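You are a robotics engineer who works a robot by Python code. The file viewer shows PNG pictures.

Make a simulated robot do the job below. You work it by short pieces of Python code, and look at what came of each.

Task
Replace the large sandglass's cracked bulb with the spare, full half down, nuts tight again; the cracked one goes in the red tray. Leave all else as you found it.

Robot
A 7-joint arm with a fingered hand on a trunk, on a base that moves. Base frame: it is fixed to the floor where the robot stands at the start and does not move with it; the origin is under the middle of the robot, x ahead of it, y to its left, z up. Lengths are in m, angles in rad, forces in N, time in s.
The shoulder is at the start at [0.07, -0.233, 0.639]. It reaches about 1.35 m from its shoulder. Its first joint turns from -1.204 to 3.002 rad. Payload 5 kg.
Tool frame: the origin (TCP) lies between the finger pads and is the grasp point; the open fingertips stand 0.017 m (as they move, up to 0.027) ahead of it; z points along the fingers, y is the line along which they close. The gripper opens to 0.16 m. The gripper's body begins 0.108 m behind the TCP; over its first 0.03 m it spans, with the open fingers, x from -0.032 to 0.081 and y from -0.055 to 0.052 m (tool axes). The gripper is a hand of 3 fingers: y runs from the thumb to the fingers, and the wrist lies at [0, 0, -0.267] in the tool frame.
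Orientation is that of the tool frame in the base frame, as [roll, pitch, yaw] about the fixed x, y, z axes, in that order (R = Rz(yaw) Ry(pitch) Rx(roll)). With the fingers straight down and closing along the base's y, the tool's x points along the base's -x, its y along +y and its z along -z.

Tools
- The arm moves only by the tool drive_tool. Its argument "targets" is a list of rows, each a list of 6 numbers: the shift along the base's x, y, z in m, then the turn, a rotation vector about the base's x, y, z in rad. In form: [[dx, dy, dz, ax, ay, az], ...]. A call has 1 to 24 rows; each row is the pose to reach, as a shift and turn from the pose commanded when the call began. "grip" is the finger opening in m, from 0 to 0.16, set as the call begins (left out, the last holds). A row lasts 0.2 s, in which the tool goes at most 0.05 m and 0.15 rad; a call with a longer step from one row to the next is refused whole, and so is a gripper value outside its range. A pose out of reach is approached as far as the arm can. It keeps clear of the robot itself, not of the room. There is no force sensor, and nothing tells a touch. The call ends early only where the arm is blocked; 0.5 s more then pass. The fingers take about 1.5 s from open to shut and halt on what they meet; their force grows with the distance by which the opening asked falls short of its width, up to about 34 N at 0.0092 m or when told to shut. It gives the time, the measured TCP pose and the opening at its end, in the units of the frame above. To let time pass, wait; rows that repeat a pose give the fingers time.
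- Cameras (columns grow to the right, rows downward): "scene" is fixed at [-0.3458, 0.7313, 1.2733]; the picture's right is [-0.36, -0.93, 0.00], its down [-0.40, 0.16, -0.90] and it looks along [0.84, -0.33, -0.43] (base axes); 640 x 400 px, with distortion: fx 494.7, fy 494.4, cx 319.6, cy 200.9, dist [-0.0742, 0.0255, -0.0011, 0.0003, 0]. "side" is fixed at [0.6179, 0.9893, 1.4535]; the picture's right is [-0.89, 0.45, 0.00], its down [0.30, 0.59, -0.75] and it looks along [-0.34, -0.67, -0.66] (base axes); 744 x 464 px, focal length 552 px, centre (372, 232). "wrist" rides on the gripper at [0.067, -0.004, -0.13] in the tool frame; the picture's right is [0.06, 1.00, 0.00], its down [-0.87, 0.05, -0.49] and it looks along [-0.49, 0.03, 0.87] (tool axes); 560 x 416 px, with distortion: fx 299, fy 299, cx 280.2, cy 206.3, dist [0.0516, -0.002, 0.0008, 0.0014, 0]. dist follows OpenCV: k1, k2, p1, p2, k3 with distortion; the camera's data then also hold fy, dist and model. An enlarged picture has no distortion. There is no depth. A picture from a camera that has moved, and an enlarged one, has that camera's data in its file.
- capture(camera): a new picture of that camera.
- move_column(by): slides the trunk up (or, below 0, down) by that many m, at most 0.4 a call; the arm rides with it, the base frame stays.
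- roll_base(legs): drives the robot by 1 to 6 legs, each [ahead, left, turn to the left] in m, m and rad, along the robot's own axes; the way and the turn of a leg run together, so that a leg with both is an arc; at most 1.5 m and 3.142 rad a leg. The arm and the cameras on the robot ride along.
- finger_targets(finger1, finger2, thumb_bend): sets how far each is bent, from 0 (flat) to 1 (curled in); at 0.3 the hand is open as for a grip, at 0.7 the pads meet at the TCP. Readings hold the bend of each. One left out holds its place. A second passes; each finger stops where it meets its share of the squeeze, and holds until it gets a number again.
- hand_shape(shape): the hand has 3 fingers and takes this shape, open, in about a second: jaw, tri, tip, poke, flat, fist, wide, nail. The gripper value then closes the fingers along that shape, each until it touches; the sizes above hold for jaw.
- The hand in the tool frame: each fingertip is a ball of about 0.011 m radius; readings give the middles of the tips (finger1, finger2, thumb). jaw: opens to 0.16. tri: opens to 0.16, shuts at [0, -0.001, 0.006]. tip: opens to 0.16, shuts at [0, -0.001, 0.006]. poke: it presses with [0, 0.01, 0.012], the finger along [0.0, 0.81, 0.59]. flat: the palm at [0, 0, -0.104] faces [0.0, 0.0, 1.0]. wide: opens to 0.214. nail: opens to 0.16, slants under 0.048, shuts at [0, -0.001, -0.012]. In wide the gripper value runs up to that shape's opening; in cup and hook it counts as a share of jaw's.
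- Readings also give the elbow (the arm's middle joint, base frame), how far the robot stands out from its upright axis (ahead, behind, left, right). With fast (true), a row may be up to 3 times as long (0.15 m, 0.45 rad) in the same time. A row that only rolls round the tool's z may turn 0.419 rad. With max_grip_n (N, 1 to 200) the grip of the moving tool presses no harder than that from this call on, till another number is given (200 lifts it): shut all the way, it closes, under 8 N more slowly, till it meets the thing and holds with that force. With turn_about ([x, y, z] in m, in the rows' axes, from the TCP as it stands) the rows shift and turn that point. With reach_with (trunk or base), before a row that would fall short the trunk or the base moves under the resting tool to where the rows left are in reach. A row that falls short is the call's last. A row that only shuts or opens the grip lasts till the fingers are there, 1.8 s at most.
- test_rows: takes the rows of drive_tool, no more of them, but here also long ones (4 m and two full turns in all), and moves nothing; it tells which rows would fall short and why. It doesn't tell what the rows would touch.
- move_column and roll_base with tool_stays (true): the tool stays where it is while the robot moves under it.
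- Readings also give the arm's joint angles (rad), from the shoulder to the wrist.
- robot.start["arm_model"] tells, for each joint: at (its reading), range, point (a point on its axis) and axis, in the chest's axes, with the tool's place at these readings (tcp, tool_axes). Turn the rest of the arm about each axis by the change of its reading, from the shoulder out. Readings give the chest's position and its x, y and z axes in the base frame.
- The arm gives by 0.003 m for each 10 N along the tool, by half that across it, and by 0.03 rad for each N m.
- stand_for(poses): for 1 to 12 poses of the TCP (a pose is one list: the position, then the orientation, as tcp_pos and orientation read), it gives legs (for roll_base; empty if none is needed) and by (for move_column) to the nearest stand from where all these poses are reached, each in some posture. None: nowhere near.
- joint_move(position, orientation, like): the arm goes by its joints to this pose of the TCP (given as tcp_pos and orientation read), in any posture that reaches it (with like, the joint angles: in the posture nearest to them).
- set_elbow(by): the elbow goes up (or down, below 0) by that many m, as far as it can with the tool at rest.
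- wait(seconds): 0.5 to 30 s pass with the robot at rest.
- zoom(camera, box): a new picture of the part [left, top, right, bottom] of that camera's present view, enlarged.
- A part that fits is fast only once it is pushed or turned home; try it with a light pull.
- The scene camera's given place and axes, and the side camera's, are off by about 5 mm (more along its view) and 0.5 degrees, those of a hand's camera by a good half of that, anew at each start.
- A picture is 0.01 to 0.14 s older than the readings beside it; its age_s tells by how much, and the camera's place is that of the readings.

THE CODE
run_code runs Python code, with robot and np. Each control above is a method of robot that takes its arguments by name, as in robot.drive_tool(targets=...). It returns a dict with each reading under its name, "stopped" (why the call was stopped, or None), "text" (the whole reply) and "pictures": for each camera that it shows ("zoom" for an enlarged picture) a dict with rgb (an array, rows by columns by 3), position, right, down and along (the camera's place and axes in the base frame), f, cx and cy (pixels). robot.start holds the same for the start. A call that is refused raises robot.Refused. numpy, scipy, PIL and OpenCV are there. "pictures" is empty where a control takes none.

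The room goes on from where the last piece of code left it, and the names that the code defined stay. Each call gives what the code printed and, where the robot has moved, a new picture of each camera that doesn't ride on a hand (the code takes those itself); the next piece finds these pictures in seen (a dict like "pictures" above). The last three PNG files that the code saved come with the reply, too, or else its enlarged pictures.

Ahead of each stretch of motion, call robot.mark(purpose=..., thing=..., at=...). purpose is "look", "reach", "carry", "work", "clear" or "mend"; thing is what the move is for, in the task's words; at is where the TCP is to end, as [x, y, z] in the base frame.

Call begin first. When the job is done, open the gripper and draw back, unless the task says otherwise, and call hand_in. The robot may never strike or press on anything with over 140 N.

Request:
begin()

```text
The code runs in /workdir/runs/start0.
time_s: 0.0
tcp_pos: [0.1863, 0.4418, 0.9846]
orientation: [3.14, -0.003, -3.14]
width: 0.16
shape: jaw
bend: [0.3, 0.3, 0.3]
fingertips: [[0.0145, 0.0899, 0.0067], [-0.0149, 0.0899, 0.0081], [0.0, -0.0916, 0.0047]]
joint angles: [2.957, -0.293, -1.733, 1.15, 0.93, 1.74, -2.377]
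elbow: [0.1716, -0.0325, 1.1556]
trunk travel left (down, up): [-0.029, 0.911]
robot x, y, heading: [-0.0003, -0.0019, 0.005]
stands out: [0.321, 0.28, 0.545, 0.319]
chest position: [0.0011, 0.0001, 0.638]
chest axes: [[1.0, 0.0, -0.0015], [0.0, 1.0, -0.0004], [0.0015, 0.0004, 1.0]]
at 0 s; pictures: scene, side
```

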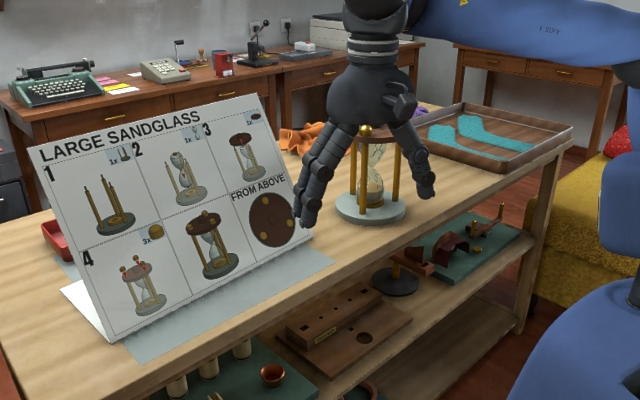

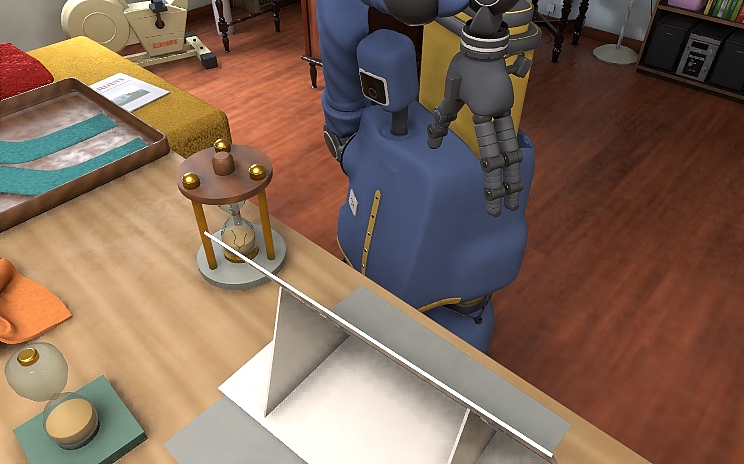

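```python
from PIL import Image
import cv2
print(robot.start.keys())
for k,v in robot.start.items():
    if k not in('pictures','text'): print(k,v)
for c,p in robot.start['pictures'].items():
    print(c,{k:v for k,v in p.items() if k!='rgb'})
def Z(cam,box,name):
    r=robot.zoom(camera=cam,box=box)
    p=r['pictures']['zoom']
    Image.fromarray(p['rgb']).save(name+'.png')
    return p
z1=Z('scene',[20,80,320,350],'z1')
z2=Z('side',[150,125,310,300],'z2')
z3=Z('side',[0,320,180,464],'z3')
print({k:v for k,v in z1.items() if k!='rgb'},z1['rgb'].shape)
```

```text
dict_keys(['stopped', 'text', 'time_s', 'tcp_pos', 'orientation', 'width', 'shape', 'bend', 'fingertips', 'joint angles', 'elbow', 'trunk travel left (down, up)', 'robot x, y, heading', 'stands out', 'chest position', 'chest axes', 'pictures', 'arm_model'])
stopped None
time_s 0.0
tcp_pos [0.1863, 0.4418, 0.9846]
orientation [3.14, -0.003, -3.14]
width 0.16
shape jaw
bend [0.3, 0.3, 0.3]
fingertips [[0.0145, 0.0899, 0.0067], [-0.0149, 0.0899, 0.0081], [0.0, -0.0916, 0.0047]]
joint angles [2.957, -0.293, -1.733, 1.15, 0.93, 1.74, -2.377]
elbow [0.1716, -0.0325, 1.1556]
trunk travel left (down, up) [-0.029, 0.911]
robot x, y, heading [-0.0003, -0.0019, 0.005]
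stands out [0.321, 0.28, 0.545, 0.319]
chest position [0.0011, 0.0001, 0.638]
chest axes [[1.0, 0.0, -0.0015], [0.0, 1.0, -0.0004], [0.0015, 0.0004, 1.0]]
arm_model {'at': [2.95659, -0.29234, -1.73364, 1.15087, 0.92956, 1.74097, -2.37644], 'range': [[-1.15192, 2.96706], [-0.40143, 2.56563], [-2.56563, 2.56563], [0.03491, 2.51327], [-1.46608, 1.46608], [-2.00713, 2.00713], [-3.00197, 3.00197]], 'point': [[0.069, -0.1455, 0.0006], [0.069, -0.2334, 0.0005], [0.0984, -0.1849, 0.1592], [0.1712, -0.0362, 0.5177], [0.2474, 0.375, 0.5981], [0.183, 0.442, 0.6139], [0.1831, 0.442, 0.5589]], 'axis': [[0.0, -1.0, -0.0004], [0.9832, 0.0001, -0.1824], [0.1746, 0.2879, 0.9416], [-0.9787, 0.1552, 0.1341], [0.1156, -0.1224, 0.9857], [-0.7213, -0.6927, -0.0014], [0.0017, 0.0003, -1.0]], 'slides': [False, False, False, False, False, False, False], 'tcp': [0.1835, 0.4421, 0.3472], 'tool_axes': [[-1.0, -0.0001, -0.0017], [-0.0001, 1.0, 0.0003], [0.0017, 0.0003, -1.0]]}
scene {'position': array([-0.3458,  0.7313,  1.2733]), 'right': array([-0.3642, -0.9313,  0.    ]), 'down': array([-0.4032,  0.1577, -0.9014]), 'along': array([ 0.8395, -0.3283, -0.4329]), 'f': 494.7, 'cx': 319.6, 'cy': 200.9, 'fy': 494.4, 'dist': array([-0.0742,  0.0255, -0.0011,  0.0003,  0.    ]), 'model': 'radial', 'age_s': 0.108}
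wrist {'position': array([0.1203, 0.439 , 1.1141]), 'right': array([-6.310e-02,  9.981e-01,  1.000e-04]), 'down': array([0.8699, 0.0549, 0.4902]), 'along': array([ 0.4892,  0.0311, -0.8716]), 'f': 299.0, 'cx': 280.2, 'cy': 206.3, 'fy': 299.0, 'dist': array([ 0.0516, -0.002 ,  0.0008,  0.0014,  0.    ]), 'model': 'radial', 'age_s': 0.022}
side {'position': array([0.6179, 0.9893, 1.4535]), 'right': array([-0.8929,  0.4503,  0.    ]), 'down': array([ 0.2969,  0.5887, -0.7519]), 'along': array([-0.3385, -0.6713, -0.6593]), 'f': 551.6, 'cx': 372.0, 'cy': 232.0, 'age_s': 0.078}
{'position': array([-0.3458,  0.7313,  1.2733]), 'right': array([-0.3642, -0.9313,  0.    ]), 'down': array([-0.4032,  0.1577, -0.9014]), 'along': array([ 0.8395, -0.3283, -0.4329]), 'f': 704.8, 'cx': 479.8, 'cy': 176.9, 'age_s': 0.108} (397, 640, 3)
at 0 s; pictures: z1.png, z2.png, z3.png
```

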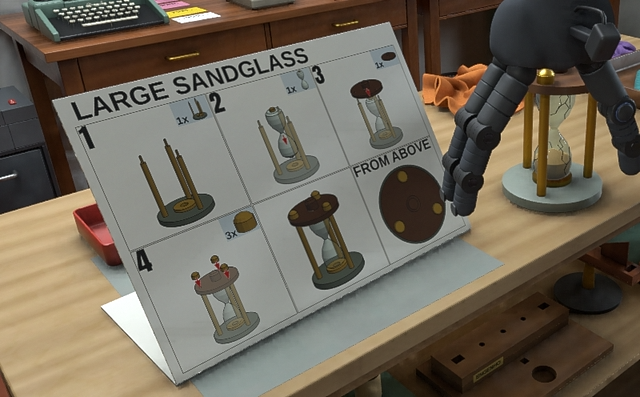

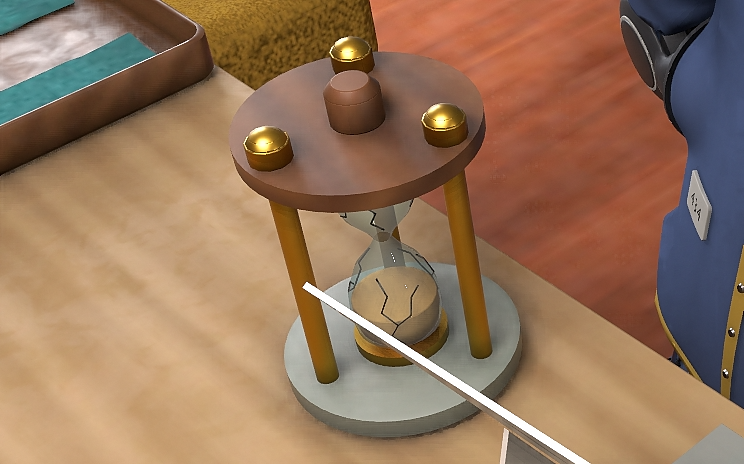

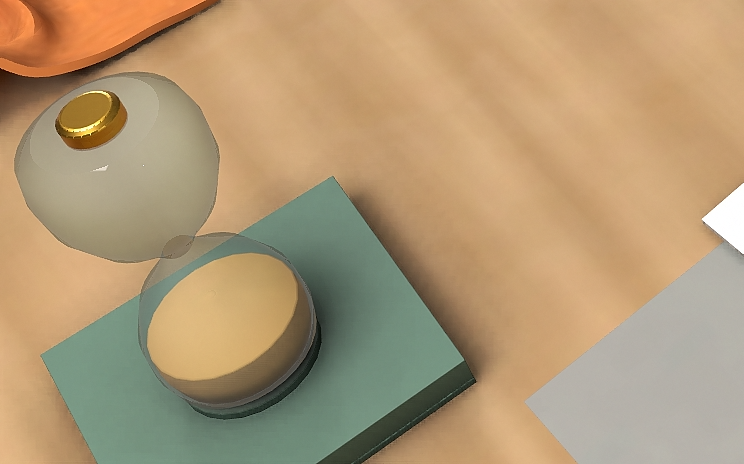

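```python
z1=Z('scene',[60,115,200,235],'z1')
z2=Z('scene',[170,95,310,215],'z2')
z3=Z('scene',[90,195,310,335],'z3')
```

```text
at 0 s; pictures: z1.png, z2.png, z3.png
```

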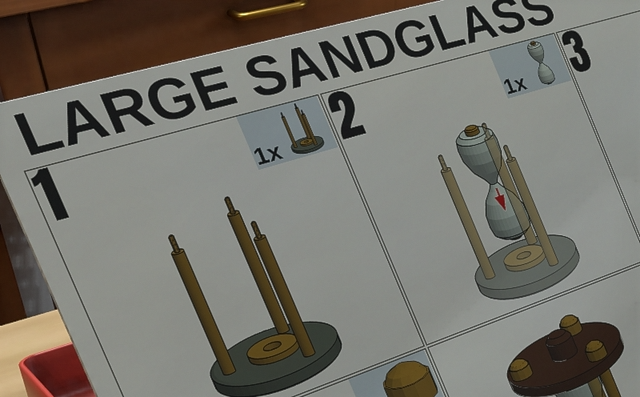

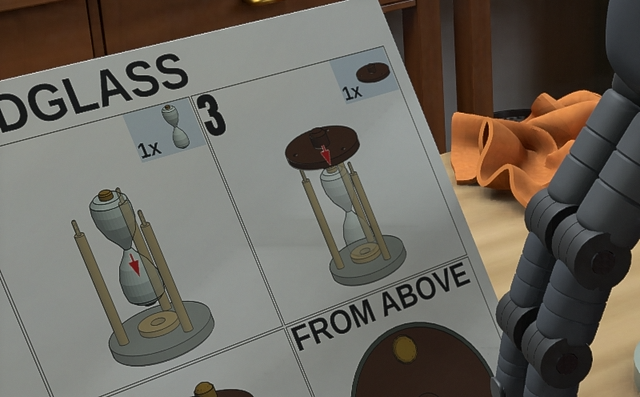

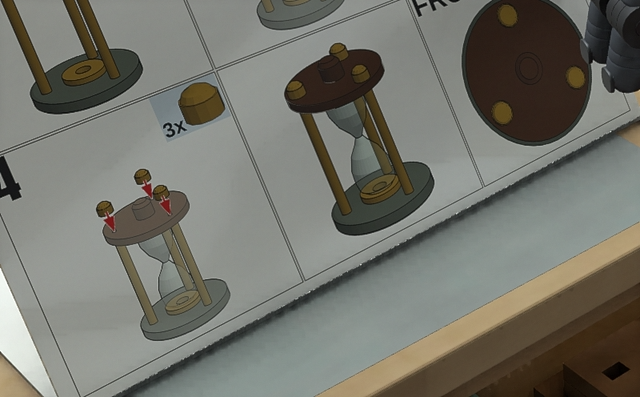

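```python
def W(name):
    r=robot.capture(camera='wrist'); p=r['pictures']['wrist']
    Image.fromarray(p['rgb']).save(name+'.png'); return p
w0=W('w0')
zs=Z('scene',[310,110,440,235],'z1')
z2=Z('scene',[20,190,130,290],'z2')
```

```text
at 0 s; pictures: w0.png, z1.png, z2.png
```

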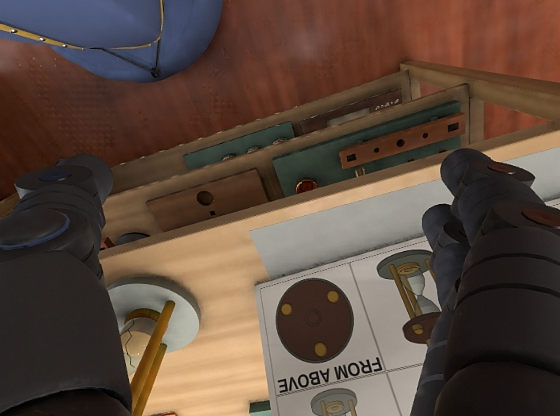

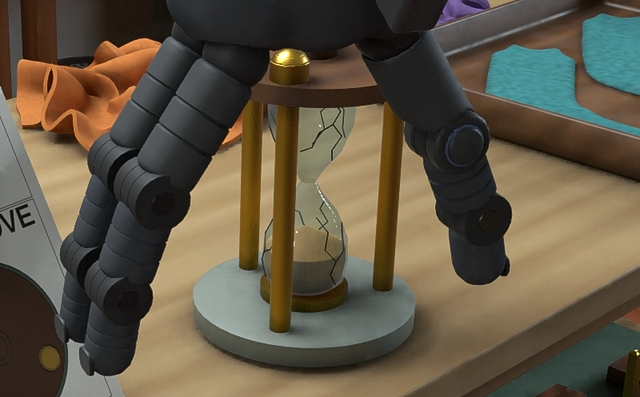

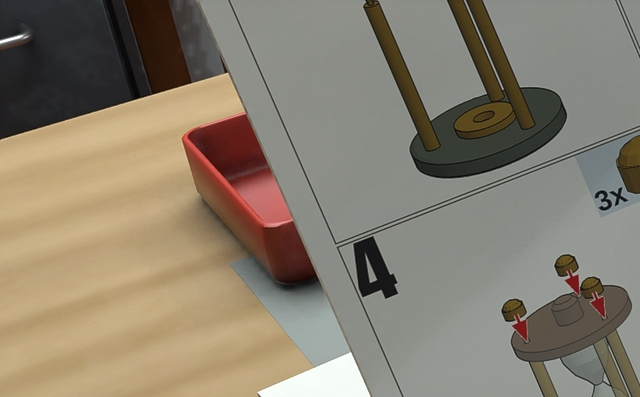

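```python
def ray(p,u,v):
    f=p['f']; fy=p.get('fy',f)
    if 'dist' in p and p['dist'] is not None:
        K=np.array([[f,0,p['cx']],[0,fy,p['cy']],[0,0,1.]])
        x,y=cv2.undistortPoints(np.array([[[u,v]]],float),K,np.array(p['dist'],float))[0,0]
    else:
        x=(u-p['cx'])/f; y=(v-p['cy'])/fy
    d=x*np.array(p['right'])+y*np.array(p['down'])+np.array(p['along'])
    return np.array(p['position'],float), d/np.linalg.norm(d)
def proj(p,X):
    d=np.array(X,float)-np.array(p['position'])
    x=d@p['right'];y=d@p['down'];z=d@p['along']
    x/=z;y/=z
    f=p['f']; fy=p.get('fy',f)
    if 'dist' in p and p['dist'] is not None:
        k1,k2,p1,p2,k3=p['dist']; r2=x*x+y*y; s=1+k1*r2+k2*r2**2+k3*r2**3
        x,y=x*s+2*p1*x*y+p2*(r2+2*x*x), y*s+p1*(r2+2*y*y)+2*p2*x*y
    return np.array([p['cx']+f*x,p['cy']+fy*y])
def tri(*obs):
    A=np.zeros((3,3));b=np.zeros(3);rs=[]
    for p,u,v in obs:
        o,d=ray(p,u,v);M=np.eye(3)-np.outer(d,d);A+=M;b+=M@o;rs.append((o,M))
    X=np.linalg.solve(A,b)
    return X,[round(float(np.linalg.norm(M@(X-o))),4) for o,M in rs]
def onz(p,u,v,z):
    o,d=ray(p,u,v); return o+d*(z-o[2])/d[2]
np.set_printoptions(precision=4,suppress=True)
sA=Z('side',[165,130,290,210],'z1')
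sB=Z('side',[180,215,305,295],'z2')
sC=Z('scene',[320,160,427,227],'z3')
sD=robot.zoom(camera='side',box=[150,125,310,300])['pictures']['zoom']
print(tri((zs,290,52),(sD,445,107)))
print(tri((zs,280,328),(sD,481,353)))
print(tri((zs,250,266),(sD,327,378)))
```

```text
(array([0.4662, 0.3191, 0.9965]), [0.001, 0.001])
(array([0.4685, 0.3169, 0.8086]), [0.0007, 0.0007])
(array([0.5615, 0.2956, 0.8094]), [0.0005, 0.0005])
at 0 s; pictures: z1.png, z2.png, z3.png
```

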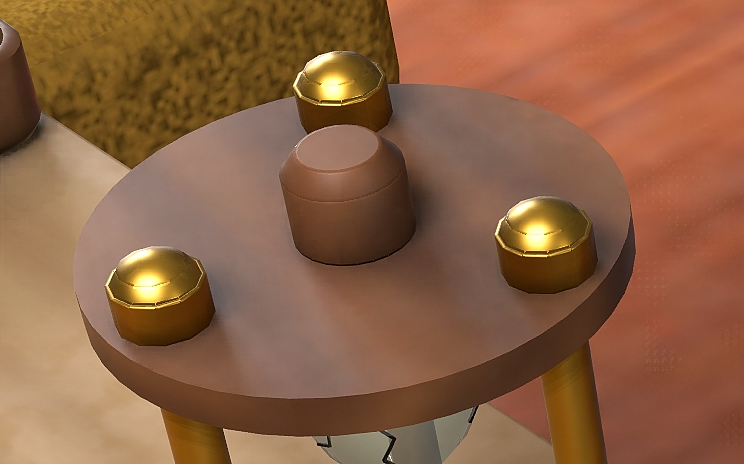

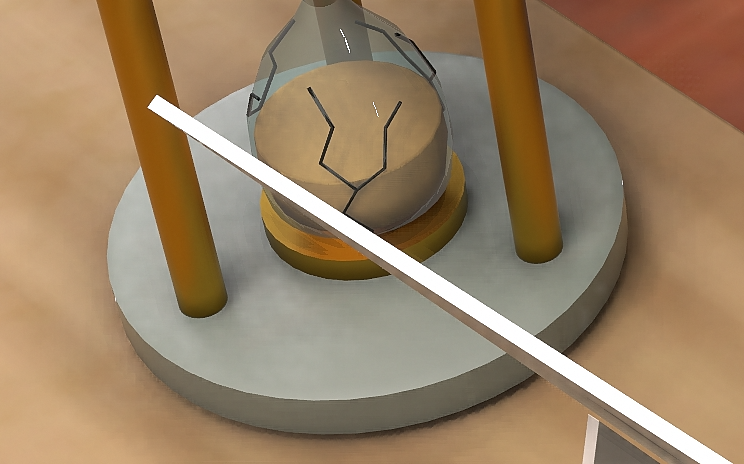

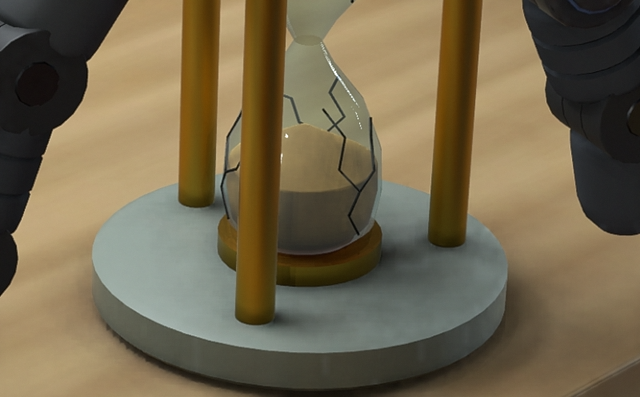

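```python
from scipy.optimize import least_squares
S0=robot.start['pictures']['scene']; D0=robot.start['pictures']['side']
def circ_fit(obs,x0,fix=None):
    # obs list of (p,u,v) ; params cx,cy,z,r
    def res(x):
        z=x[2] if fix is None else fix
        return [np.linalg.norm(onz(p,u,v,z)[:2]-x[:2])-x[3] for p,u,v in obs]+([] if fix is None else [x[2]-fix])
    r=least_squares(res,x0); return r.x,np.abs(r.fun).max()
base_top=[(sB,108,262),(sB,130,180),(sB,185,117),(sB,560,85),(sB,622,175),(sB,600,265),(sB,440,378),(sB,320,400),(sB,200,378),(sB,125,315),
 (sC,92,255),(sC,130,205),(sC,130,313),(sC,220,345),(sC,300,353),(sC,400,342),(sC,480,307),(sC,508,262),(sC,480,213),(sC,410,188)]
print('base top',circ_fit(base_top,[.51,.27,.81,.07]))
base_bot=[(sB,160,382),(sB,240,423),(sB,330,434),(sB,450,413),(sB,590,325),(sC,140,350),(sC,220,380),(sC,310,388),(sC,400,375),(sC,480,340)]
print('base bot',circ_fit(base_bot,[.51,.27,.79,.07]))
plate_top=[(sA,74,272),(sA,100,205),(sA,180,140),(sA,270,104),(sA,430,85),(sA,540,106),(sA,615,160),(sA,631,205),(sA,590,290),(sA,500,353),(sA,400,387),(sA,290,398),(sA,180,378),(sA,100,330),(zs,245,84),(zs,300,89),(zs,350,87)]
print('plate top',circ_fit(plate_top,[.51,.27,.97,.07]))
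for z in (0.792,):
    print('table edge',[onz(S0,u,v,z) for u,v in [(120,375),(330,262),(500,176),(0,222),(50,209)]],[onz(D0,u,v,z) for u,v in [(172,150),(345,262),(490,355),(645,462)]])
    print('board foot',[onz(S0,u,v,z) for u,v in [(110,343),(312,238),(60,290)]],[onz(D0,u,v,z) for u,v in [(219,387),(267,417),(165,443),(362,286),(570,424)]])
    print('red tray',[onz(z2,u,v,z) for u,v in [(203,197),(280,285)]],[onz(z2,u,v,z+.035) for u,v in [(183,135),(263,224),(245,113)]])
print('board top',tri((S0,258,93),(D0,205,233)),tri((S0,26,147),(D0,555,459)))
```

```text
base top (array([0.5075, 0.279 , 0.8074, 0.0755]), np.float64(0.004878107161123621))
base bot (array([0.5082, 0.2804, 0.7905, 0.0711]), np.float64(0.002506538820479992))
plate top (array([0.5071, 0.2796, 0.9778, 0.0704]), np.float64(0.006889789802942775))
table edge [array([0.1908, 0.8027, 0.792 ]), array([0.3454, 0.441 , 0.792 ]), array([ 0.5565, -0.1128,  0.792 ]), array([0.7368, 1.0347, 0.792 ]), array([0.7658, 0.9384, 0.792 ])] [array([ 0.5468, -0.1247,  0.792 ]), array([0.3547, 0.3645, 0.792 ]), array([0.2473, 0.6344, 0.792 ]), array([0.1714, 0.8513, 0.792 ])]
board foot [array([0.2606, 0.8144, 0.792 ]), array([0.4376, 0.4408, 0.792 ]), array([0.4256, 0.8924, 0.792 ])] [array([0.6123, 0.51  , 0.792 ]), array([0.5679, 0.5832, 0.792 ]), array([0.6948, 0.5596, 0.792 ]), array([0.3532, 0.4281, 0.792 ]), array([0.2188, 0.7704, 0.792 ])]
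red tray [array([0.6177, 0.933 , 0.792 ]), array([0.5154, 0.891 , 0.792 ])] [array([0.6184, 0.9341, 0.827 ]), array([0.511 , 0.8904, 0.827 ]), array([0.633, 0.908, 0.827])]
board top (array([0.5767, 0.4976, 1.0504]), [0.0003, 0.0003]) (array([0.4032, 0.8768, 1.049 ]), [0.0042, 0.0042])
at 0 s; pictures: none, as the robot has not moved
```

```python
def circ(c,r,n=72):
    t=np.linspace(0,2*np.pi,n,endpoint=False)
    return np.array(c)+r*np.c_[np.cos(t),np.sin(t),0*t]
def projN(p,X):
    return np.array([proj(p,x) for x in X])
def projV(p,X):
    d=np.asarray(X,float)-np.array(p['position'])
    z=d@p['along'];x=d@p['right']/z;y=d@p['down']/z
    f=p['f']; fy=p.get('fy',f)
    if 'dist' in p and p['dist'] is not None:
        k1,k2,p1,p2,k3=p['dist']; r2=x*x+y*y; s=1+k1*r2+k2*r2**2+k3*r2**3
        x,y=x*s+2*p1*x*y+p2*(r2+2*x*x), y*s+p1*(r2+2*y*y)+2*p2*x*y
    return np.stack([p['cx']+f*x,p['cy']+fy*y],-1)
def cdist(p,u,v,c,r):
    P=projV(p,circ(c,r,1440)); d=np.linalg.norm(P-[u,v],axis=1); i=d.argmin()
    t=P[(i+1)%1440]-P[i-1]; t/=np.linalg.norm(t); e=np.array([u,v])-P[i]
    return t[0]*e[1]-t[1]*e[0]
def cfit(obs,x0,free=(0,1,2,3)):
    x0=np.array(x0,float); free=list(free)
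    def full(y):
        x=x0.copy();x[free]=y;return x
    f=lambda y:[cdist(p,u,v,full(y)[:3],full(y)[3]) for p,u,v in obs]
    r=least_squares(f,x0[free],x_scale=1e-3,diff_step=1e-4,loss='soft_l1')
    return full(r.x),np.round(r.fun,1)
def overlay(p,circs,name,pts=[]):
    im=np.ascontiguousarray(p['rgb'].copy())
    for c,r in circs:
        P=projV(p,circ(c,r))
        cv2.polylines(im,[np.round(P*16).astype(np.int32)],True,(0,255,0),1,cv2.LINE_AA,4)
    for x in pts:
        u,v=proj(p,x); cv2.drawMarker(im,(int(round(u)),int(round(v))),(255,0,255),cv2.MARKER_CROSS,10,1)
    Image.fromarray(im).save(name+'.png')
bt=cfit(base_top,[.51,.28,.81,.07]);print(bt)
bb=cfit(base_bot,[.51,.28,.79,.07]);print(bb)
pt=cfit(plate_top,[.51,.28,.977,.07]);print(pt)
cs=[(bt[0][:3],bt[0][3]),(bb[0][:3],bb[0][3]),(pt[0][:3],pt[0][3])]
overlay(sA,cs,'z1');overlay(sB,cs,'z2');overlay(zs,cs,'z3')
```

```text
(array([0.5077, 0.2783, 0.808 , 0.0747]), array([-0.8,  1. ,  4.8,  2.8, -0.6, -2.8, -3.2, -0.2,  0.8, -1. ,  8.5,
       -0.4, 13.1,  9.4,  6.3,  1.1, -4.4, -3.1,  3.8, -2.5]))
(array([0.508 , 0.2798, 0.7917, 0.0721]), array([ 4.6, -0.5, -3.3, -4.7,  0.4,  6.2,  5.1,  2.2, -2.4, -0.5]))
(array([0.507 , 0.2786, 0.9777, 0.0702]), array([ 1.7,  0.4, -0.3, -0.8, -0.7,  0.1,  0.4,  0.7, -2.5, -1. ,  0.7,
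        1.3, -1.3, -0.8,  4.9,  0.6, -2.1]))
at 0 s; pictures: z1.png, z2.png, z3.png
```

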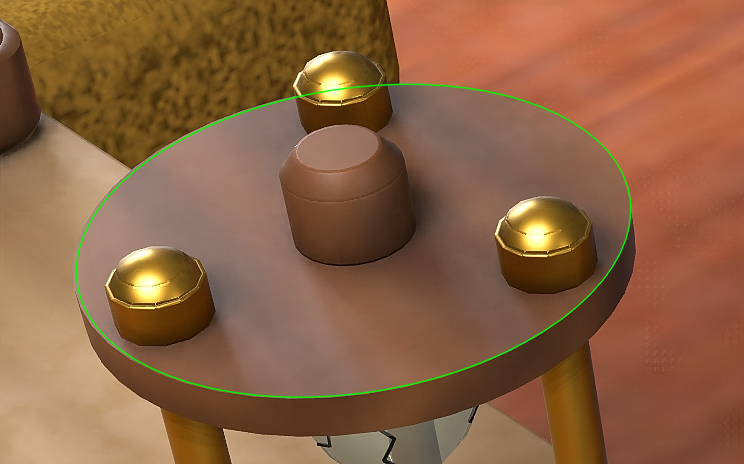

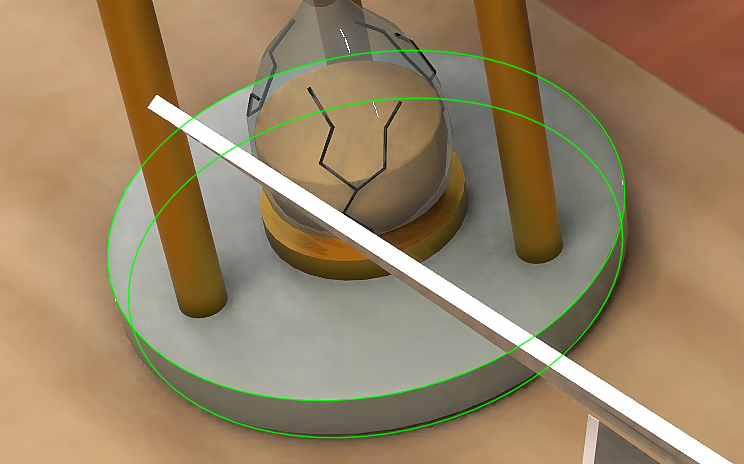

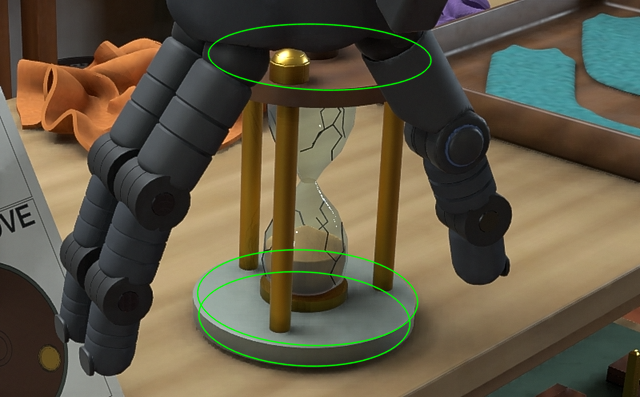

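```python
zp=0.9777
def P(p,l): return [(p,u,v) for u,v in l]
nA=cfit(P(sA,[(501,272),(510,286),(528,293),(552,294),(578,287),(593,275),(598,262)]),[.467,.318,zp,.012],(0,1,3));print('A',nA)
nB=cfit(P(sA,[(115,328),(126,341),(147,346),(175,343),(200,332),(213,318),(215,308)]),[.56,.295,zp,.012],(0,1,3));print('B',nB)
kn=cfit(P(sA,[(294,240),(305,256),(325,264),(350,265),(385,257),(407,243),(415,225)]),[.507,.279,zp,.015],(0,1,3));print('knob',kn)
nAt=cfit(P(sA,[(495,235),(500,247),(515,256),(540,258),(565,252),(585,240),(592,223)]),[*nA[0][:2],.99,.012],(2,3));print('At',nAt)
nBt=cfit(P(sA,[(106,288),(111,300),(130,309),(155,310),(180,302),(200,288),(206,272)]),[*nB[0][:2],.99,.012],(2,3));print('Bt',nBt)
nC=cfit(P(sA,[(293,87),(299,98),(318,105),(340,106),(362,101),(381,90),(387,76)]),[.495,.226,nAt[0][2],.012],(0,1,3));print('C',nC)
kt=cfit(P(sA,[(296,153),(310,135),(340,125),(370,131),(379,145),(365,163),(335,172),(305,166)]),[*kn[0][:2],1.0,.01],(2,3));print('knob top',kt)
ks=cfit(P(sA,[(280,175),(290,193),(315,202),(345,202),(380,192),(402,174)]),[*kn[0][:2],1.0,.015],(2,3));print('knob shoulder',ks)
pb=cfit(P(sA,[(100,358),(160,405),(240,432),(320,436),(440,418),(540,375),(610,312)]),[*pt[0][:2],.965,.07],(2,));print('plate bottom',pb)
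C0=np.mean([nA[0][:2],nB[0][:2],nC[0][:2]],0);print(C0)
for n in (nA,nB,nC):
    d=n[0][:2]-C0;print(np.linalg.norm(d),np.degrees(np.arctan2(d[1],d[0])))
seat=cfit(P(sB,[(261,203),(275,238),(310,257),(350,261),(410,247),(450,218),(465,180)]),[*C0,.817,.028],(2,3));print('seat',seat)
seatb=cfit(P(sB,[(270,247),(300,272),(340,280),(380,277),(440,250),(466,212)]),[*C0,.808,.028],(2,3));print('seatb',seatb)
sE=Z('side',[0,330,160,464],'z1')
sF=Z('scene',[200,80,420,220],'z2')
```

```text
A (array([0.4673, 0.3166, 0.9777, 0.0122]), array([ 0.1, -0.1, -0.3, -0. ,  0.4, -0.1, -0.1]))
B (array([0.56  , 0.294 , 0.9777, 0.0122]), array([-0.3,  0.4,  0.1, -0.2, -0.2, -0.1,  0.2]))
knob (array([0.5075, 0.2787, 0.9777, 0.0154]), array([ 0.1, -0.1,  0.1, -0.3,  0. ,  0.4, -0.2]))
At (array([0.4673, 0.3166, 0.9889, 0.0122]), array([-0.2,  0.5,  1. ,  0.2, -0.9, -0.7,  0. ]))
Bt (array([0.56  , 0.294 , 0.9884, 0.012 ]), array([-0.5, -0.4, -0.1,  0.5, -0.4,  0.1,  1.3]))
C (array([0.4946, 0.2248, 0.9889, 0.0124]), array([ 0.1,  0.1, -0.5, -0. ,  0.1,  0.4, -0.2]))
knob top (array([0.5075, 0.2787, 1.003 , 0.0104]), array([-0.8, -0.2,  1.2,  0.3, -0. ,  0.5,  0.7, -0.6]))
knob shoulder (array([0.5075, 0.2787, 0.9968, 0.0154]), array([-0.2, -0.5, -0.5, -0.4,  0.6,  1.9]))
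plate bottom (array([0.507 , 0.2786, 0.9654, 0.07  ]), array([ 2.3, -0.6,  1.4,  0.2,  0.3, -0.6, -2.1]))
[0.5073 0.2785]
0.05523083634902326 136.37618875493104
0.05494683287656221 16.43361424394151
0.055137192286146226 -103.33958845459989
seat (array([0.5073, 0.2785, 0.8177, 0.0296]), array([ 0.4,  1.3,  0.9,  0.1, -0.4, -0.9, -2.2]))
seatb (array([0.5073, 0.2785, 0.8108, 0.0303]), array([ 0.7,  1.5,  0.3, -0. , -1.1, -4.2]))
at 0 s; pictures: z1.png, z2.png
```

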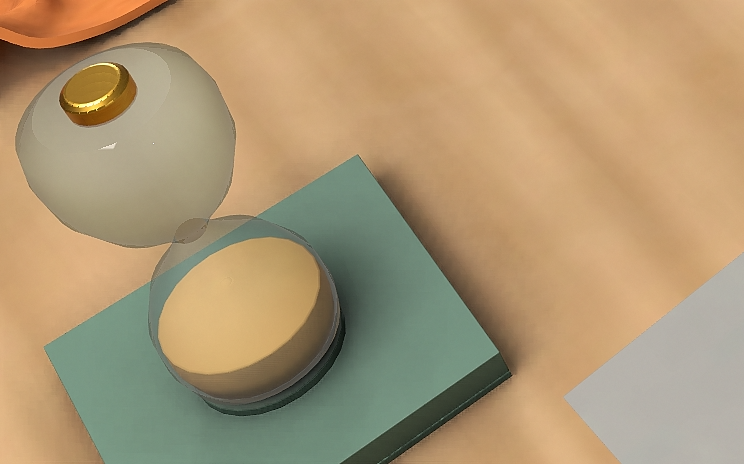

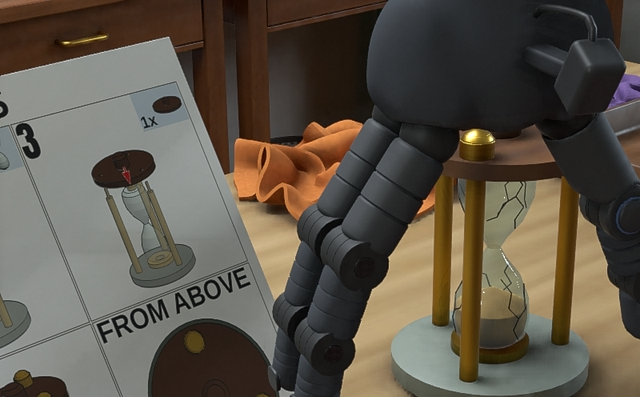

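```python
zt=0.793
print('block foot',onz(sE,511,375,zt))
o,d=ray(sE,499,352); f=onz(sE,511,375,zt); s=np.linalg.lstsq(d[:2,None],(f-o)[:2],rcond=None)[0]; print('block top corner',o+d*s)
zb=(o+d*s)[2]
print([onz(sE,u,v,zb) for u,v in [(358,155),(45,347),(499,352)]])
print('ring',cfit(P(sE,[(205,403),(240,415),(280,409),(320,378),(344,330)]),[.8,.48,zb,.025],(0,1,3)))
for z in (.95,.96,.97,.98): print(z,onz(sE,96,86,z))
for z in (.87,.88,.89,.90): print('neck',z,onz(sE,190,231,z))
print('cloth',[onz(D0,u,v,zt) for u,v in [(72,314),(15,343),(5,260),(50,290)]])
print('brown tray',[onz(D0,u,v,zt) for u,v in [(168,153),(0,232)]],[onz(S0,u,v,zt) for u,v in [(505,174),(420,155)]])
from scipy.spatial.transform import Rotation as Rot
def down(yaw): return [np.pi,0,yaw]
poses=[[.467,.317,.99]+down(np.pi),[.56,.294,.99]+down(np.pi),[.495,.225,.99]+down(np.pi),[.507,.279,1.15]+down(np.pi),[.80,.48,.95]+down(np.pi),[.80,.48,1.05]+down(np.pi),[.6,.8,.84]+down(np.pi),[.6,.8,1.12]+down(np.pi),[.62,.15,.81]+down(np.pi)]
r=robot.stand_for(poses=poses);print(r['text'])
r=robot.stand_for(poses=poses[:6]+poses[8:]);print(r['text'])
```

```text
block foot [0.7133 0.5438 0.793 ]
block top corner [0.7132 0.5438 0.8094]
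[array([0.7485, 0.4325, 0.8094]), array([0.86  , 0.4676, 0.8094]), array([0.7132, 0.5438, 0.8094])]
ring (array([0.7871, 0.5052, 0.8094, 0.0252]), array([ 0.1, -0.8,  1.9, -0.5,  0.1]))
0.95 [0.7914 0.4891 0.95  ]
0.96 [0.788  0.4991 0.96  ]
0.97 [0.7845 0.509  0.97  ]
0.98 [0.7811 0.5189 0.98  ]
neck 0.87 [0.7919 0.4912 0.87  ]
neck 0.88 [0.7889 0.4998 0.88  ]
neck 0.89 [0.7859 0.5083 0.89  ]
neck 0.9 [0.7829 0.5168 0.9   ]
cloth [array([0.7817, 0.2794, 0.793 ]), array([0.8616, 0.3014, 0.793 ]), array([0.8742, 0.0982, 0.793 ]), array([0.8093, 0.209 , 0.793 ])]
brown tray [array([ 0.5571, -0.1149,  0.793 ]), array([0.8821, 0.0125, 0.793 ])] [array([ 0.5606, -0.1321,  0.793 ]), array([ 0.7592, -0.0017,  0.793 ])]
legs: [[0.0, 0.45, 0.0]]
by: 0.4
legs: [[0.075, 0.225, 0.0]]
by: 0.4
at 0 s; pictures: scene, side
```

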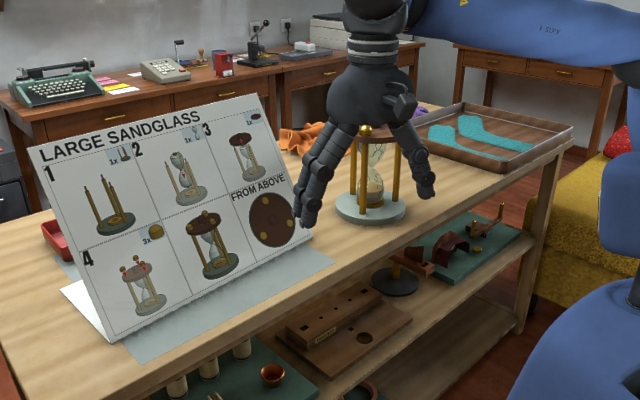

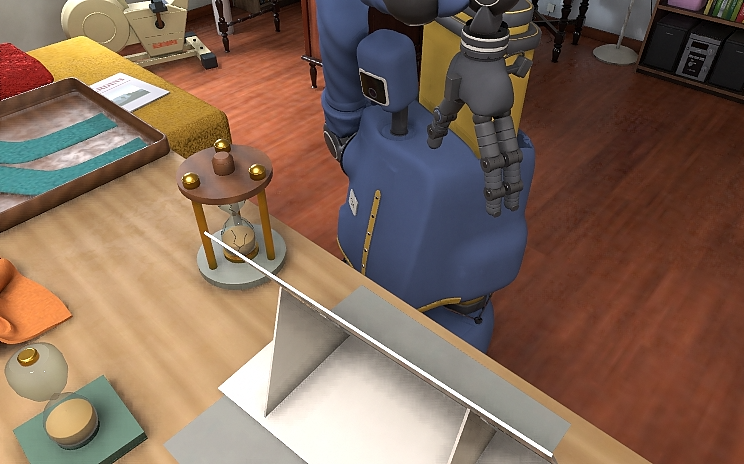

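```python
am=robot.start['arm_model']
Q0=np.array(am['at']);PT=np.array(am['point']);AX=np.array(am['axis']);AX/=np.linalg.norm(AX,axis=1)[:,None];RNG=np.array(am['range'])
T0=np.array(am['tcp']);R0=np.array(am['tool_axes']).T
def fk(q):
    R=np.eye(3);t=np.zeros(3);pts=[];axs=[]
    for i in range(7):
        pts.append(R@PT[i]+t);axs.append(R@AX[i])
        Ri=Rot.from_rotvec(AX[i]*(q[i]-Q0[i])).as_matrix()
        t=R@(PT[i]-Ri@PT[i])+t;R=R@Ri
    return R@T0+t,R@R0,np.array(pts),np.array(axs)
def Rz(a): return Rot.from_euler('z',a).as_matrix()
def ik(pos,zdir,stand,q0,w=0.003):
    bx,by,h,cz=stand;Rb=Rz(h);p=Rb.T@(np.array(pos)-[bx,by,cz]);zd=Rb.T@np.array(zdir)
    mid=RNG.mean(1);hw=(RNG[:,1]-RNG[:,0])/2
    def f(q6):
        q=np.r_[q6,0];t,R,_,_=fk(q)
        return np.r_[t-p,0.3*(R[:,2]-zd),w*(((q-mid)/hw)**2)[:6]]
    r=least_squares(f,q0[:6],bounds=(RNG[:6,0],RNG[:6,1]))
    q=np.r_[r.x,0];t,R,pts,_=fk(q)
    return q,np.linalg.norm(r.fun[:6]),pts@Rb.T+[bx,by,cz]
tg={'A':[.467,.317,.99],'B':[.56,.294,.99],'C':[.495,.225,.99],'up':[.507,.279,1.15],'spare':[.786,.506,.94],'tray':[.6,.8,.84],'trayup':[.6,.8,1.12],'put':[.63,.15,.81]}
for stand in [(0,0,.9,1.04),(0,0.1,.8,1.04),(0,0.1,.8,1.25),(0,0.15,.6,1.15),(-0.03,0.2,.6,1.04),(0,0.2,.5,1.25)]:
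    print(stand)
    for k,v in tg.items():
        best=min((ik(v,[0,0,-1],stand,np.array(s)) for s in ([2.0,.3,-1.2,1.2,.5,1.5,0],[1.,1.2,-.3,1.5,.5,.5,0],[2.6,.0,-1.7,1.15,.9,1.7,0])),key=lambda r:r[1])
        print('  ',k,np.round(best[0][:6],2),round(best[1],4),'elbow',best[2][3])
```

```text
(0, 0, 0.9, 1.04)
   A [ 2.52  0.68 -2.02  2.25 -1.27  0.68] 0.0 elbow [ 0.6555 -0.0789  1.4038]
   B [-0.37  2.5   0.67  2.19 -1.06  0.71] 0.0 elbow [ 0.5957 -0.1373  1.4623]
   C [-0.25  2.43  0.7   2.38 -1.03  0.73] 0.0 elbow [ 0.5812 -0.2008  1.463 ]
   up [-0.19  2.57  0.78  2.07 -1.23  1.  ] 0.0001 elbow [ 0.5204 -0.1766  1.5125]
   spare [ 2.29  0.46 -2.4   1.39 -1.24  0.7 ] 0.0 elbow [0.6542 0.087  1.3591]
   tray [ 2.02 -0.1  -2.46  0.88 -1.09  0.92] 0.0001 elbow [0.4828 0.3617 1.2544]
   trayup [ 2.01 -0.09 -2.57  0.34  1.29  2.01] 0.0219 elbow [0.4948 0.3575 1.2483]
   put [-0.35  2.26  0.29  2.37 -1.    0.33] 0.0 elbow [ 0.6596 -0.2329  1.37  ]
(0, 0.1, 0.8, 1.04)
   A [ 2.55  0.76 -1.94  2.38 -1.3   0.71] 0.0 elbow [ 0.6509 -0.0833  1.3902]
   B [-0.29  2.45  0.65  2.29 -1.05  0.72] 0.0 elbow [ 0.5672 -0.1394  1.4615]
   C [-0.13  2.38  0.65  2.47 -1.03  0.76] 0.0 elbow [ 0.5398 -0.2103  1.4563]
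   up [-0.04  2.56  0.68  2.17 -1.13  1.05] 0.0 elbow [ 0.4562 -0.1801  1.5213]
   spare [ 2.33  0.51 -2.35  1.54 -1.24  0.65] 0.0 elbow [0.6622 0.0877 1.3678]
   tray [ 2.07  0.01 -2.25  1.17 -1.14  0.71] 0.0 elbow [0.5497 0.366  1.2883]
   trayup [ 2.32 -0.22 -2.57  0.79 -1.42  1.29] 0.0052 elbow [0.4077 0.3863 1.3874]
   put [-0.25  2.23  0.19  2.43 -1.01  0.32] 0.0 elbow [ 0.616  -0.234   1.3687]
(0, 0.1, 0.8, 1.25)
   A [ 2.19  0.74 -2.05  2.5  -1.19  0.24] 0.0 elbow [0.7234 0.0029 1.4926]
   B [-0.65  2.42  0.62  2.4  -0.95  0.27] 0.0 elbow [ 0.6722 -0.0552  1.5769]
   C [-0.48  2.57  0.36  2.51 -0.68  0.3 ] 0.0304 elbow [ 0.6016 -0.039   1.6594]
   up [-0.34  2.43  0.72  2.43 -1.    0.62] 0.0 elbow [ 0.5861 -0.1326  1.6571]
   spare [ 2.    0.61 -2.2   1.6  -1.19  0.34] 0.0 elbow [0.7371 0.0971 1.4309]
   tray [ 1.77  0.05 -2.13  1.13 -1.14  0.4 ] 0.0 elbow [0.5989 0.389  1.3403]
   trayup [ 2.16 -0.03 -2.31  1.14 -1.13  0.84] 0.0001 elbow [0.5196 0.3599 1.5424]
   put [-0.77  2.17  0.24  2.36 -0.84 -0.1 ] 0.0 elbow [ 0.7205 -0.1519  1.4569]
(0, 0.15, 0.6, 1.15)
   A [ 2.34  0.64 -1.93  2.45 -1.18  0.48] 0.0 elbow [ 0.6498 -0.061   1.4683]
   B [ 2.35  0.75 -2.05  2.33 -1.25  0.46] 0.0 elbow [ 0.6545 -0.1199  1.4444]
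   C [-0.34  2.57  0.58  2.51 -0.76  0.5 ] 0.0086 elbow [ 0.5081 -0.1353  1.595 ]
   up [ 2.63  0.73 -1.97  2.3  -1.32  0.8 ] 0.0 elbow [ 0.5742 -0.1603  1.5295]
   spare [ 2.14  0.4  -2.22  1.56 -1.16  0.52] 0.0 elbow [0.6749 0.0984 1.4151]
   tray [ 1.92 -0.13 -2.14  1.17 -1.13  0.56] 0.0 elbow [0.5642 0.3791 1.3216]
   trayup [ 2.32 -0.24 -2.38  1.07 -1.01  1.09] 0.0001 elbow [0.4399 0.3589 1.5001]
   put [-0.68  2.29  0.41  2.37 -0.91  0.11] 0.0 elbow [ 0.6422 -0.1934  1.4249]
(-0.03, 0.2, 0.6, 1.04)
   A [ 2.55  0.76 -1.93  2.39 -1.3   0.72] 0.0 elbow [ 0.5714 -0.1112  1.3894]
   B [-0.32  2.47  0.68  2.27 -1.05  0.71] 0.0 elbow [ 0.4851 -0.1325  1.4629]
   C [-0.14  2.39  0.63  2.45 -1.04  0.75] 0.0 elbow [ 0.4404 -0.2085  1.456 ]
   up [-0.05  2.57  0.68  2.16 -1.13  1.04] 0.0 elbow [ 0.3645 -0.1601  1.5221]
   spare [ 2.31  0.42 -2.32  1.53 -1.21  0.68] 0.0 elbow [0.608  0.1073 1.374 ]
   tray [ 2.09 -0.04 -2.17  1.28 -1.12  0.68] 0.0 elbow [0.5364 0.3719 1.3017]
   trayup [ 2.48 -0.22 -2.54  1.08 -0.87  1.3 ] 0.0001 elbow [0.3725 0.3683 1.4497]
   put [-0.34  2.25  0.27  2.35 -1.    0.34] 0.0 elbow [ 0.5296 -0.2217  1.3684]
(0, 0.2, 0.5, 1.25)
   A [ 2.18  0.59 -2.01  2.5  -1.13  0.24] 0.0 elbow [ 0.6657 -0.0263  1.5161]
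   B [ 2.18  0.73 -2.08  2.37 -1.2   0.25] 0.0 elbow [ 0.6665 -0.099   1.4882]
   C [-0.6   2.57  0.59  2.51 -0.79  0.28] 0.0225 elbow [ 0.5725 -0.082   1.631 ]
   up [ 2.46  0.75 -1.94  2.42 -1.26  0.61] 0.0 elbow [ 0.5942 -0.1461  1.5799]
   spare [ 1.99  0.38 -2.16  1.59 -1.14  0.38] 0.0 elbow [0.6937 0.1088 1.447 ]
   tray [ 1.78 -0.15 -2.08  1.2  -1.13  0.38] 0.0 elbow [0.5906 0.3923 1.3475]
   trayup [ 2.2  -0.19 -2.17  1.22 -1.09  0.82] 0.0001 elbow [0.5042 0.3648 1.5562]
   put [ 1.77  1.09 -2.04  2.29 -1.29 -0.12] 0.0 elbow [ 0.656  -0.2569  1.2919]
at 0 s; pictures: none, as the robot has not moved
```

```python
h1=Z('side',[400,20,560,230],'z1')
h2=Z('scene',[280,90,450,240],'z2')
h3=Z('scene',[330,115,437,182],'z3')
```

```text
at 0 s; pictures: z1.png, z2.png, z3.png
```

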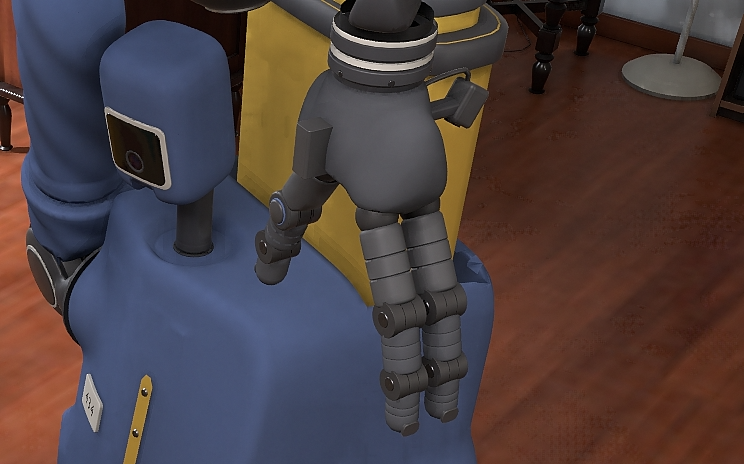

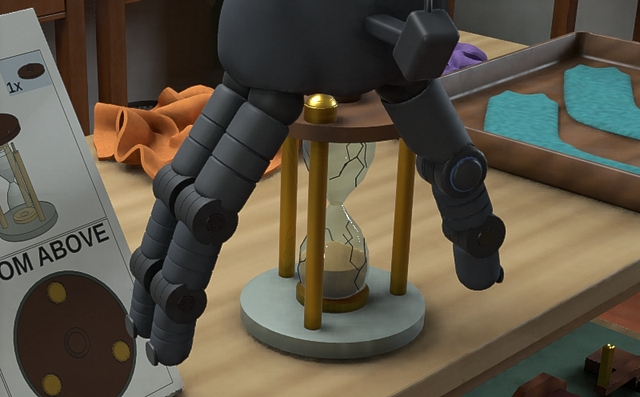

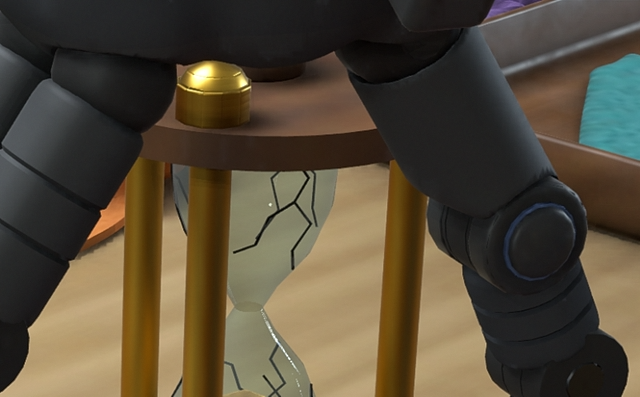

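```python
def tiltR(az,tilt,camup=True):
    # hand comes from azimuth az (wrist lies that way), tilt from vertical
    d=np.array([np.cos(az),np.sin(az),0]);z=-np.sin(tilt)*d+np.array([0,0,-np.cos(tilt)])
    x=-np.cos(tilt)*d+np.array([0,0,np.sin(tilt)])
    if not camup:x=-x
    return np.c_[x,np.cross(z,x),z]
rng=np.random.default_rng(0)
seeds=[np.array(s) for s in ([2.0,.3,-1.2,1.2,.5,1.5,0],[1.,1.2,-.3,1.5,.5,.5,0],[2.3,.5,-2.0,2.0,-1.1,.6,0],[0.5,0.5,-0.3,2.0,0,0,0],[1.2,0.7,-1.2,2.2,-.5,0,0])]
def ikb(pos,zd,stand):
    rs=[ik(pos,zd,stand,s) for s in seeds]
    mid=RNG.mean(1);hw=(RNG[:,1]-RNG[:,0])/2
    return min(rs,key=lambda r:r[1]*100+np.abs((r[0]-mid)/hw)[:6].max())
dz=[0,0,-1]
tg={'A':([.467,.317,.99],dz),'C':([.495,.225,.99],dz),
 'gC60':([.507,.279,.94],tiltR(np.radians(-103),np.radians(60))[:,2]),'gC60up':([.507,.279,1.15],tiltR(np.radians(-103),np.radians(60))[:,2]),
 'gC45':([.507,.279,.94],tiltR(np.radians(-103),np.radians(45))[:,2]),
 'sp':([.786,.506,.94],tiltR(np.radians(-120),np.radians(50))[:,2]),
 'tray':([.61,.77,.83],tiltR(np.radians(-68),np.radians(35))[:,2]),'trayv':([.6,.8,.9],dz),'put':([.63,.15,.81],dz)}
for stand in [(-0.05,0.12,0.6,1.1),(-0.1,0.15,0.5,1.1),(-0.08,0.15,0.5,1.04),(-0.1,0.05,0.8,1.04),(-0.1,0.2,0.37,1.04)]:
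    print(stand, 'shoulder',Rz(stand[2])@[.07,-.233,0]+[stand[0],stand[1],stand[3]])
    for k,(v,zd) in tg.items():
        best=ikb(v,zd,stand)
        print('  ',k,np.round(best[0][:6],2),round(best[1],4),'elbow',best[2][3])
```

```text
(-0.05, 0.12, 0.6, 1.1) shoulder [ 0.1393 -0.0328  1.1   ]
   A [ 2.41  0.63 -1.98  2.29 -1.21  0.57] 0.0 elbow [ 0.5808 -0.0965  1.4431]
   C [ 2.46  0.82 -2.02  2.38 -1.31  0.57] 0.0 elbow [ 0.5792 -0.2004  1.4087]
   gC60 [-0.28  2.05  0.02  2.51 -0.02 -0.09] 0.0603 elbow [ 0.5085 -0.3854  1.3381]
   gC60up [ 0.23  2.28  0.07  2.51 -0.14  0.15] 0.0238 elbow [ 0.3409 -0.4107  1.4664]
   gC45 [-0.26  2.39  0.09  2.51 -0.09 -0.02] 0.0426 elbow [ 0.4701 -0.2699  1.4895]
   sp [ 1.62  0.89 -1.47  1.95 -0.95 -0.39] 0.0 elbow [ 0.6872 -0.1576  1.1253]
   tray [ 1.67  0.33 -1.69  1.41 -0.89  0.25] 0.0 elbow [0.6687 0.1488 1.1516]
   trayv [ 2.05 -0.24 -2.33  0.95 -1.08  0.87] 0.0001 elbow [0.4536 0.3745 1.3265]
   put [-0.64  2.33  0.45  2.26 -0.94  0.25] 0.0 elbow [ 0.5813 -0.2112  1.3998]
(-0.1, 0.15, 0.5, 1.1) shoulder [ 0.0731 -0.0209  1.1   ]
   A [ 2.4   0.59 -2.03  2.2  -1.2   0.56] 0.0 elbow [ 0.5084 -0.1092  1.4456]
   C [ 2.45  0.77 -2.08  2.27 -1.29  0.55] 0.0 elbow [ 0.4997 -0.2071  1.4166]
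   gC60 [ 1.6   1.43 -1.54  2.51 -0.58 -0.15] 0.0129 elbow [ 0.4375 -0.4502  1.1052]
   gC60up [ 1.77  1.32 -1.08  2.46 -0.98  0.13] 0.0 elbow [ 0.4742 -0.4125  1.1526]
   gC45 [-0.47  2.08  0.5   2.51 -0.47 -0.09] 0.0 elbow [ 0.4439 -0.3692  1.3417]
   sp [ 1.6   0.81 -1.44  1.82 -0.91 -0.31] 0.0 elbow [ 0.6188 -0.1561  1.1166]
   tray [ 1.68  0.25 -1.72  1.3  -0.89  0.34] 0.0 elbow [0.6041 0.154  1.157 ]
   trayv [ 2.05 -0.34 -2.44  0.86 -0.99  0.99] 0.0001 elbow [0.3914 0.3892 1.3154]
   put [-0.72  2.39  0.51  2.12 -0.94  0.3 ] 0.0 elbow [ 0.5172 -0.2013  1.3952]
(-0.08, 0.15, 0.5, 1.04) shoulder [ 0.0931 -0.0209  1.04  ]
   A [ 2.49  0.58 -2.    2.19 -1.22  0.68] 0.0 elbow [ 0.4965 -0.1191  1.4201]
   C [ 2.55  0.75 -2.06  2.26 -1.31  0.67] 0.0 elbow [ 0.4886 -0.2137  1.3912]
   gC60 [ 2.1   1.4  -1.88  2.51 -0.62 -0.04] 0.0273 elbow [ 0.4576 -0.4465  1.0954]
   gC60up [ 1.94  1.27 -1.1   2.44 -1.04  0.21] 0.0 elbow [ 0.5011 -0.3987  1.1284]
   gC45 [-0.24  2.21  0.36  2.51 -0.36  0.03] 0.0058 elbow [ 0.4061 -0.3548  1.3686]
   sp [ 1.73  0.8  -1.5   1.86 -0.95 -0.26] 0.0 elbow [ 0.6348 -0.1551  1.11  ]
   tray [ 1.76  0.25 -1.73  1.35 -0.89  0.38] 0.0 elbow [0.619  0.1493 1.1418]
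   trayv [ 2.14 -0.35 -2.45  0.9  -0.95  1.07] 0.0001 elbow [0.3882 0.3819 1.2981]
   put [-0.61  2.39  0.52  2.16 -0.98  0.39] 0.0 elbow [ 0.506  -0.2159  1.3695]
(-0.1, 0.05, 0.8, 1.04) shoulder [ 0.1159 -0.0621  1.04  ]
   A [ 2.54  0.72 -2.13  2.16 -1.31  0.66] 0.0 elbow [ 0.549  -0.1131  1.396 ]
   C [-0.25  2.43  0.57  2.26 -1.07  0.71] 0.0 elbow [ 0.4651 -0.2078  1.4574]
   gC60 [ 0.09  2.14 -0.24  2.51 -0.07 -0.11] 0.036 elbow [ 0.4661 -0.3896  1.3362]
   gC60up [ 1.98  1.39 -1.07  2.46 -1.21  0.13] 0.0001 elbow [ 0.5888 -0.3594  1.1111]
   gC45 [ 0.01  2.28  0.    2.51 -0.32 -0.02] 0.0108 elbow [ 0.4456 -0.3375  1.4048]
   sp [ 1.71  1.02 -1.47  1.84 -1.02 -0.33] 0.0 elbow [ 0.669  -0.1521  1.0909]
   tray [ 1.75  0.47 -1.73  1.28 -0.94  0.35] 0.0 elbow [0.6295 0.1487 1.1284]
   trayv [ 1.98 -0.2  -2.57  0.58 -1.29  1.1 ] 0.0015 elbow [0.3787 0.3979 1.2276]
   put [-0.41  2.27  0.26  2.18 -1.    0.38] 0.0 elbow [ 0.5454 -0.2295  1.3637]
(-0.1, 0.2, 0.37, 1.04) shoulder [0.0495 0.0081 1.04  ]
   A [ 2.48  0.54 -2.    2.15 -1.2   0.68] 0.0 elbow [ 0.4399 -0.1188  1.4251]
   C [ 2.53  0.7  -2.07  2.2  -1.29  0.67] 0.0 elbow [ 0.4244 -0.2073  1.4005]
   gC60 [ 1.32  1.34 -1.03  2.51 -0.77 -0.03] 0.0 elbow [ 0.3937 -0.4369  1.0197]
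   gC60up [ 1.88  1.23 -1.11  2.37 -0.97  0.27] 0.0 elbow [ 0.4248 -0.4032  1.1236]
   gC45 [ 1.78  1.2  -1.35  2.46 -1.02  0.09] 0.0 elbow [ 0.4483 -0.3851  1.0968]
   sp [ 1.72  0.72 -1.49  1.8  -0.91 -0.2 ] 0.0 elbow [ 0.5849 -0.1498  1.1085]
   tray [ 1.77  0.16 -1.74  1.32 -0.88  0.43] 0.0 elbow [0.5812 0.155  1.1475]
   trayv [ 2.14 -0.4  -2.36  0.87 -1.05  1.03] 0.0012 elbow [0.3724 0.3942 1.2902]
   put [ 2.23  0.85 -2.18  2.06 -1.29  0.33] 0.0 elbow [ 0.4968 -0.249   1.2647]
at 0 s; pictures: none, as the robot has not moved
```

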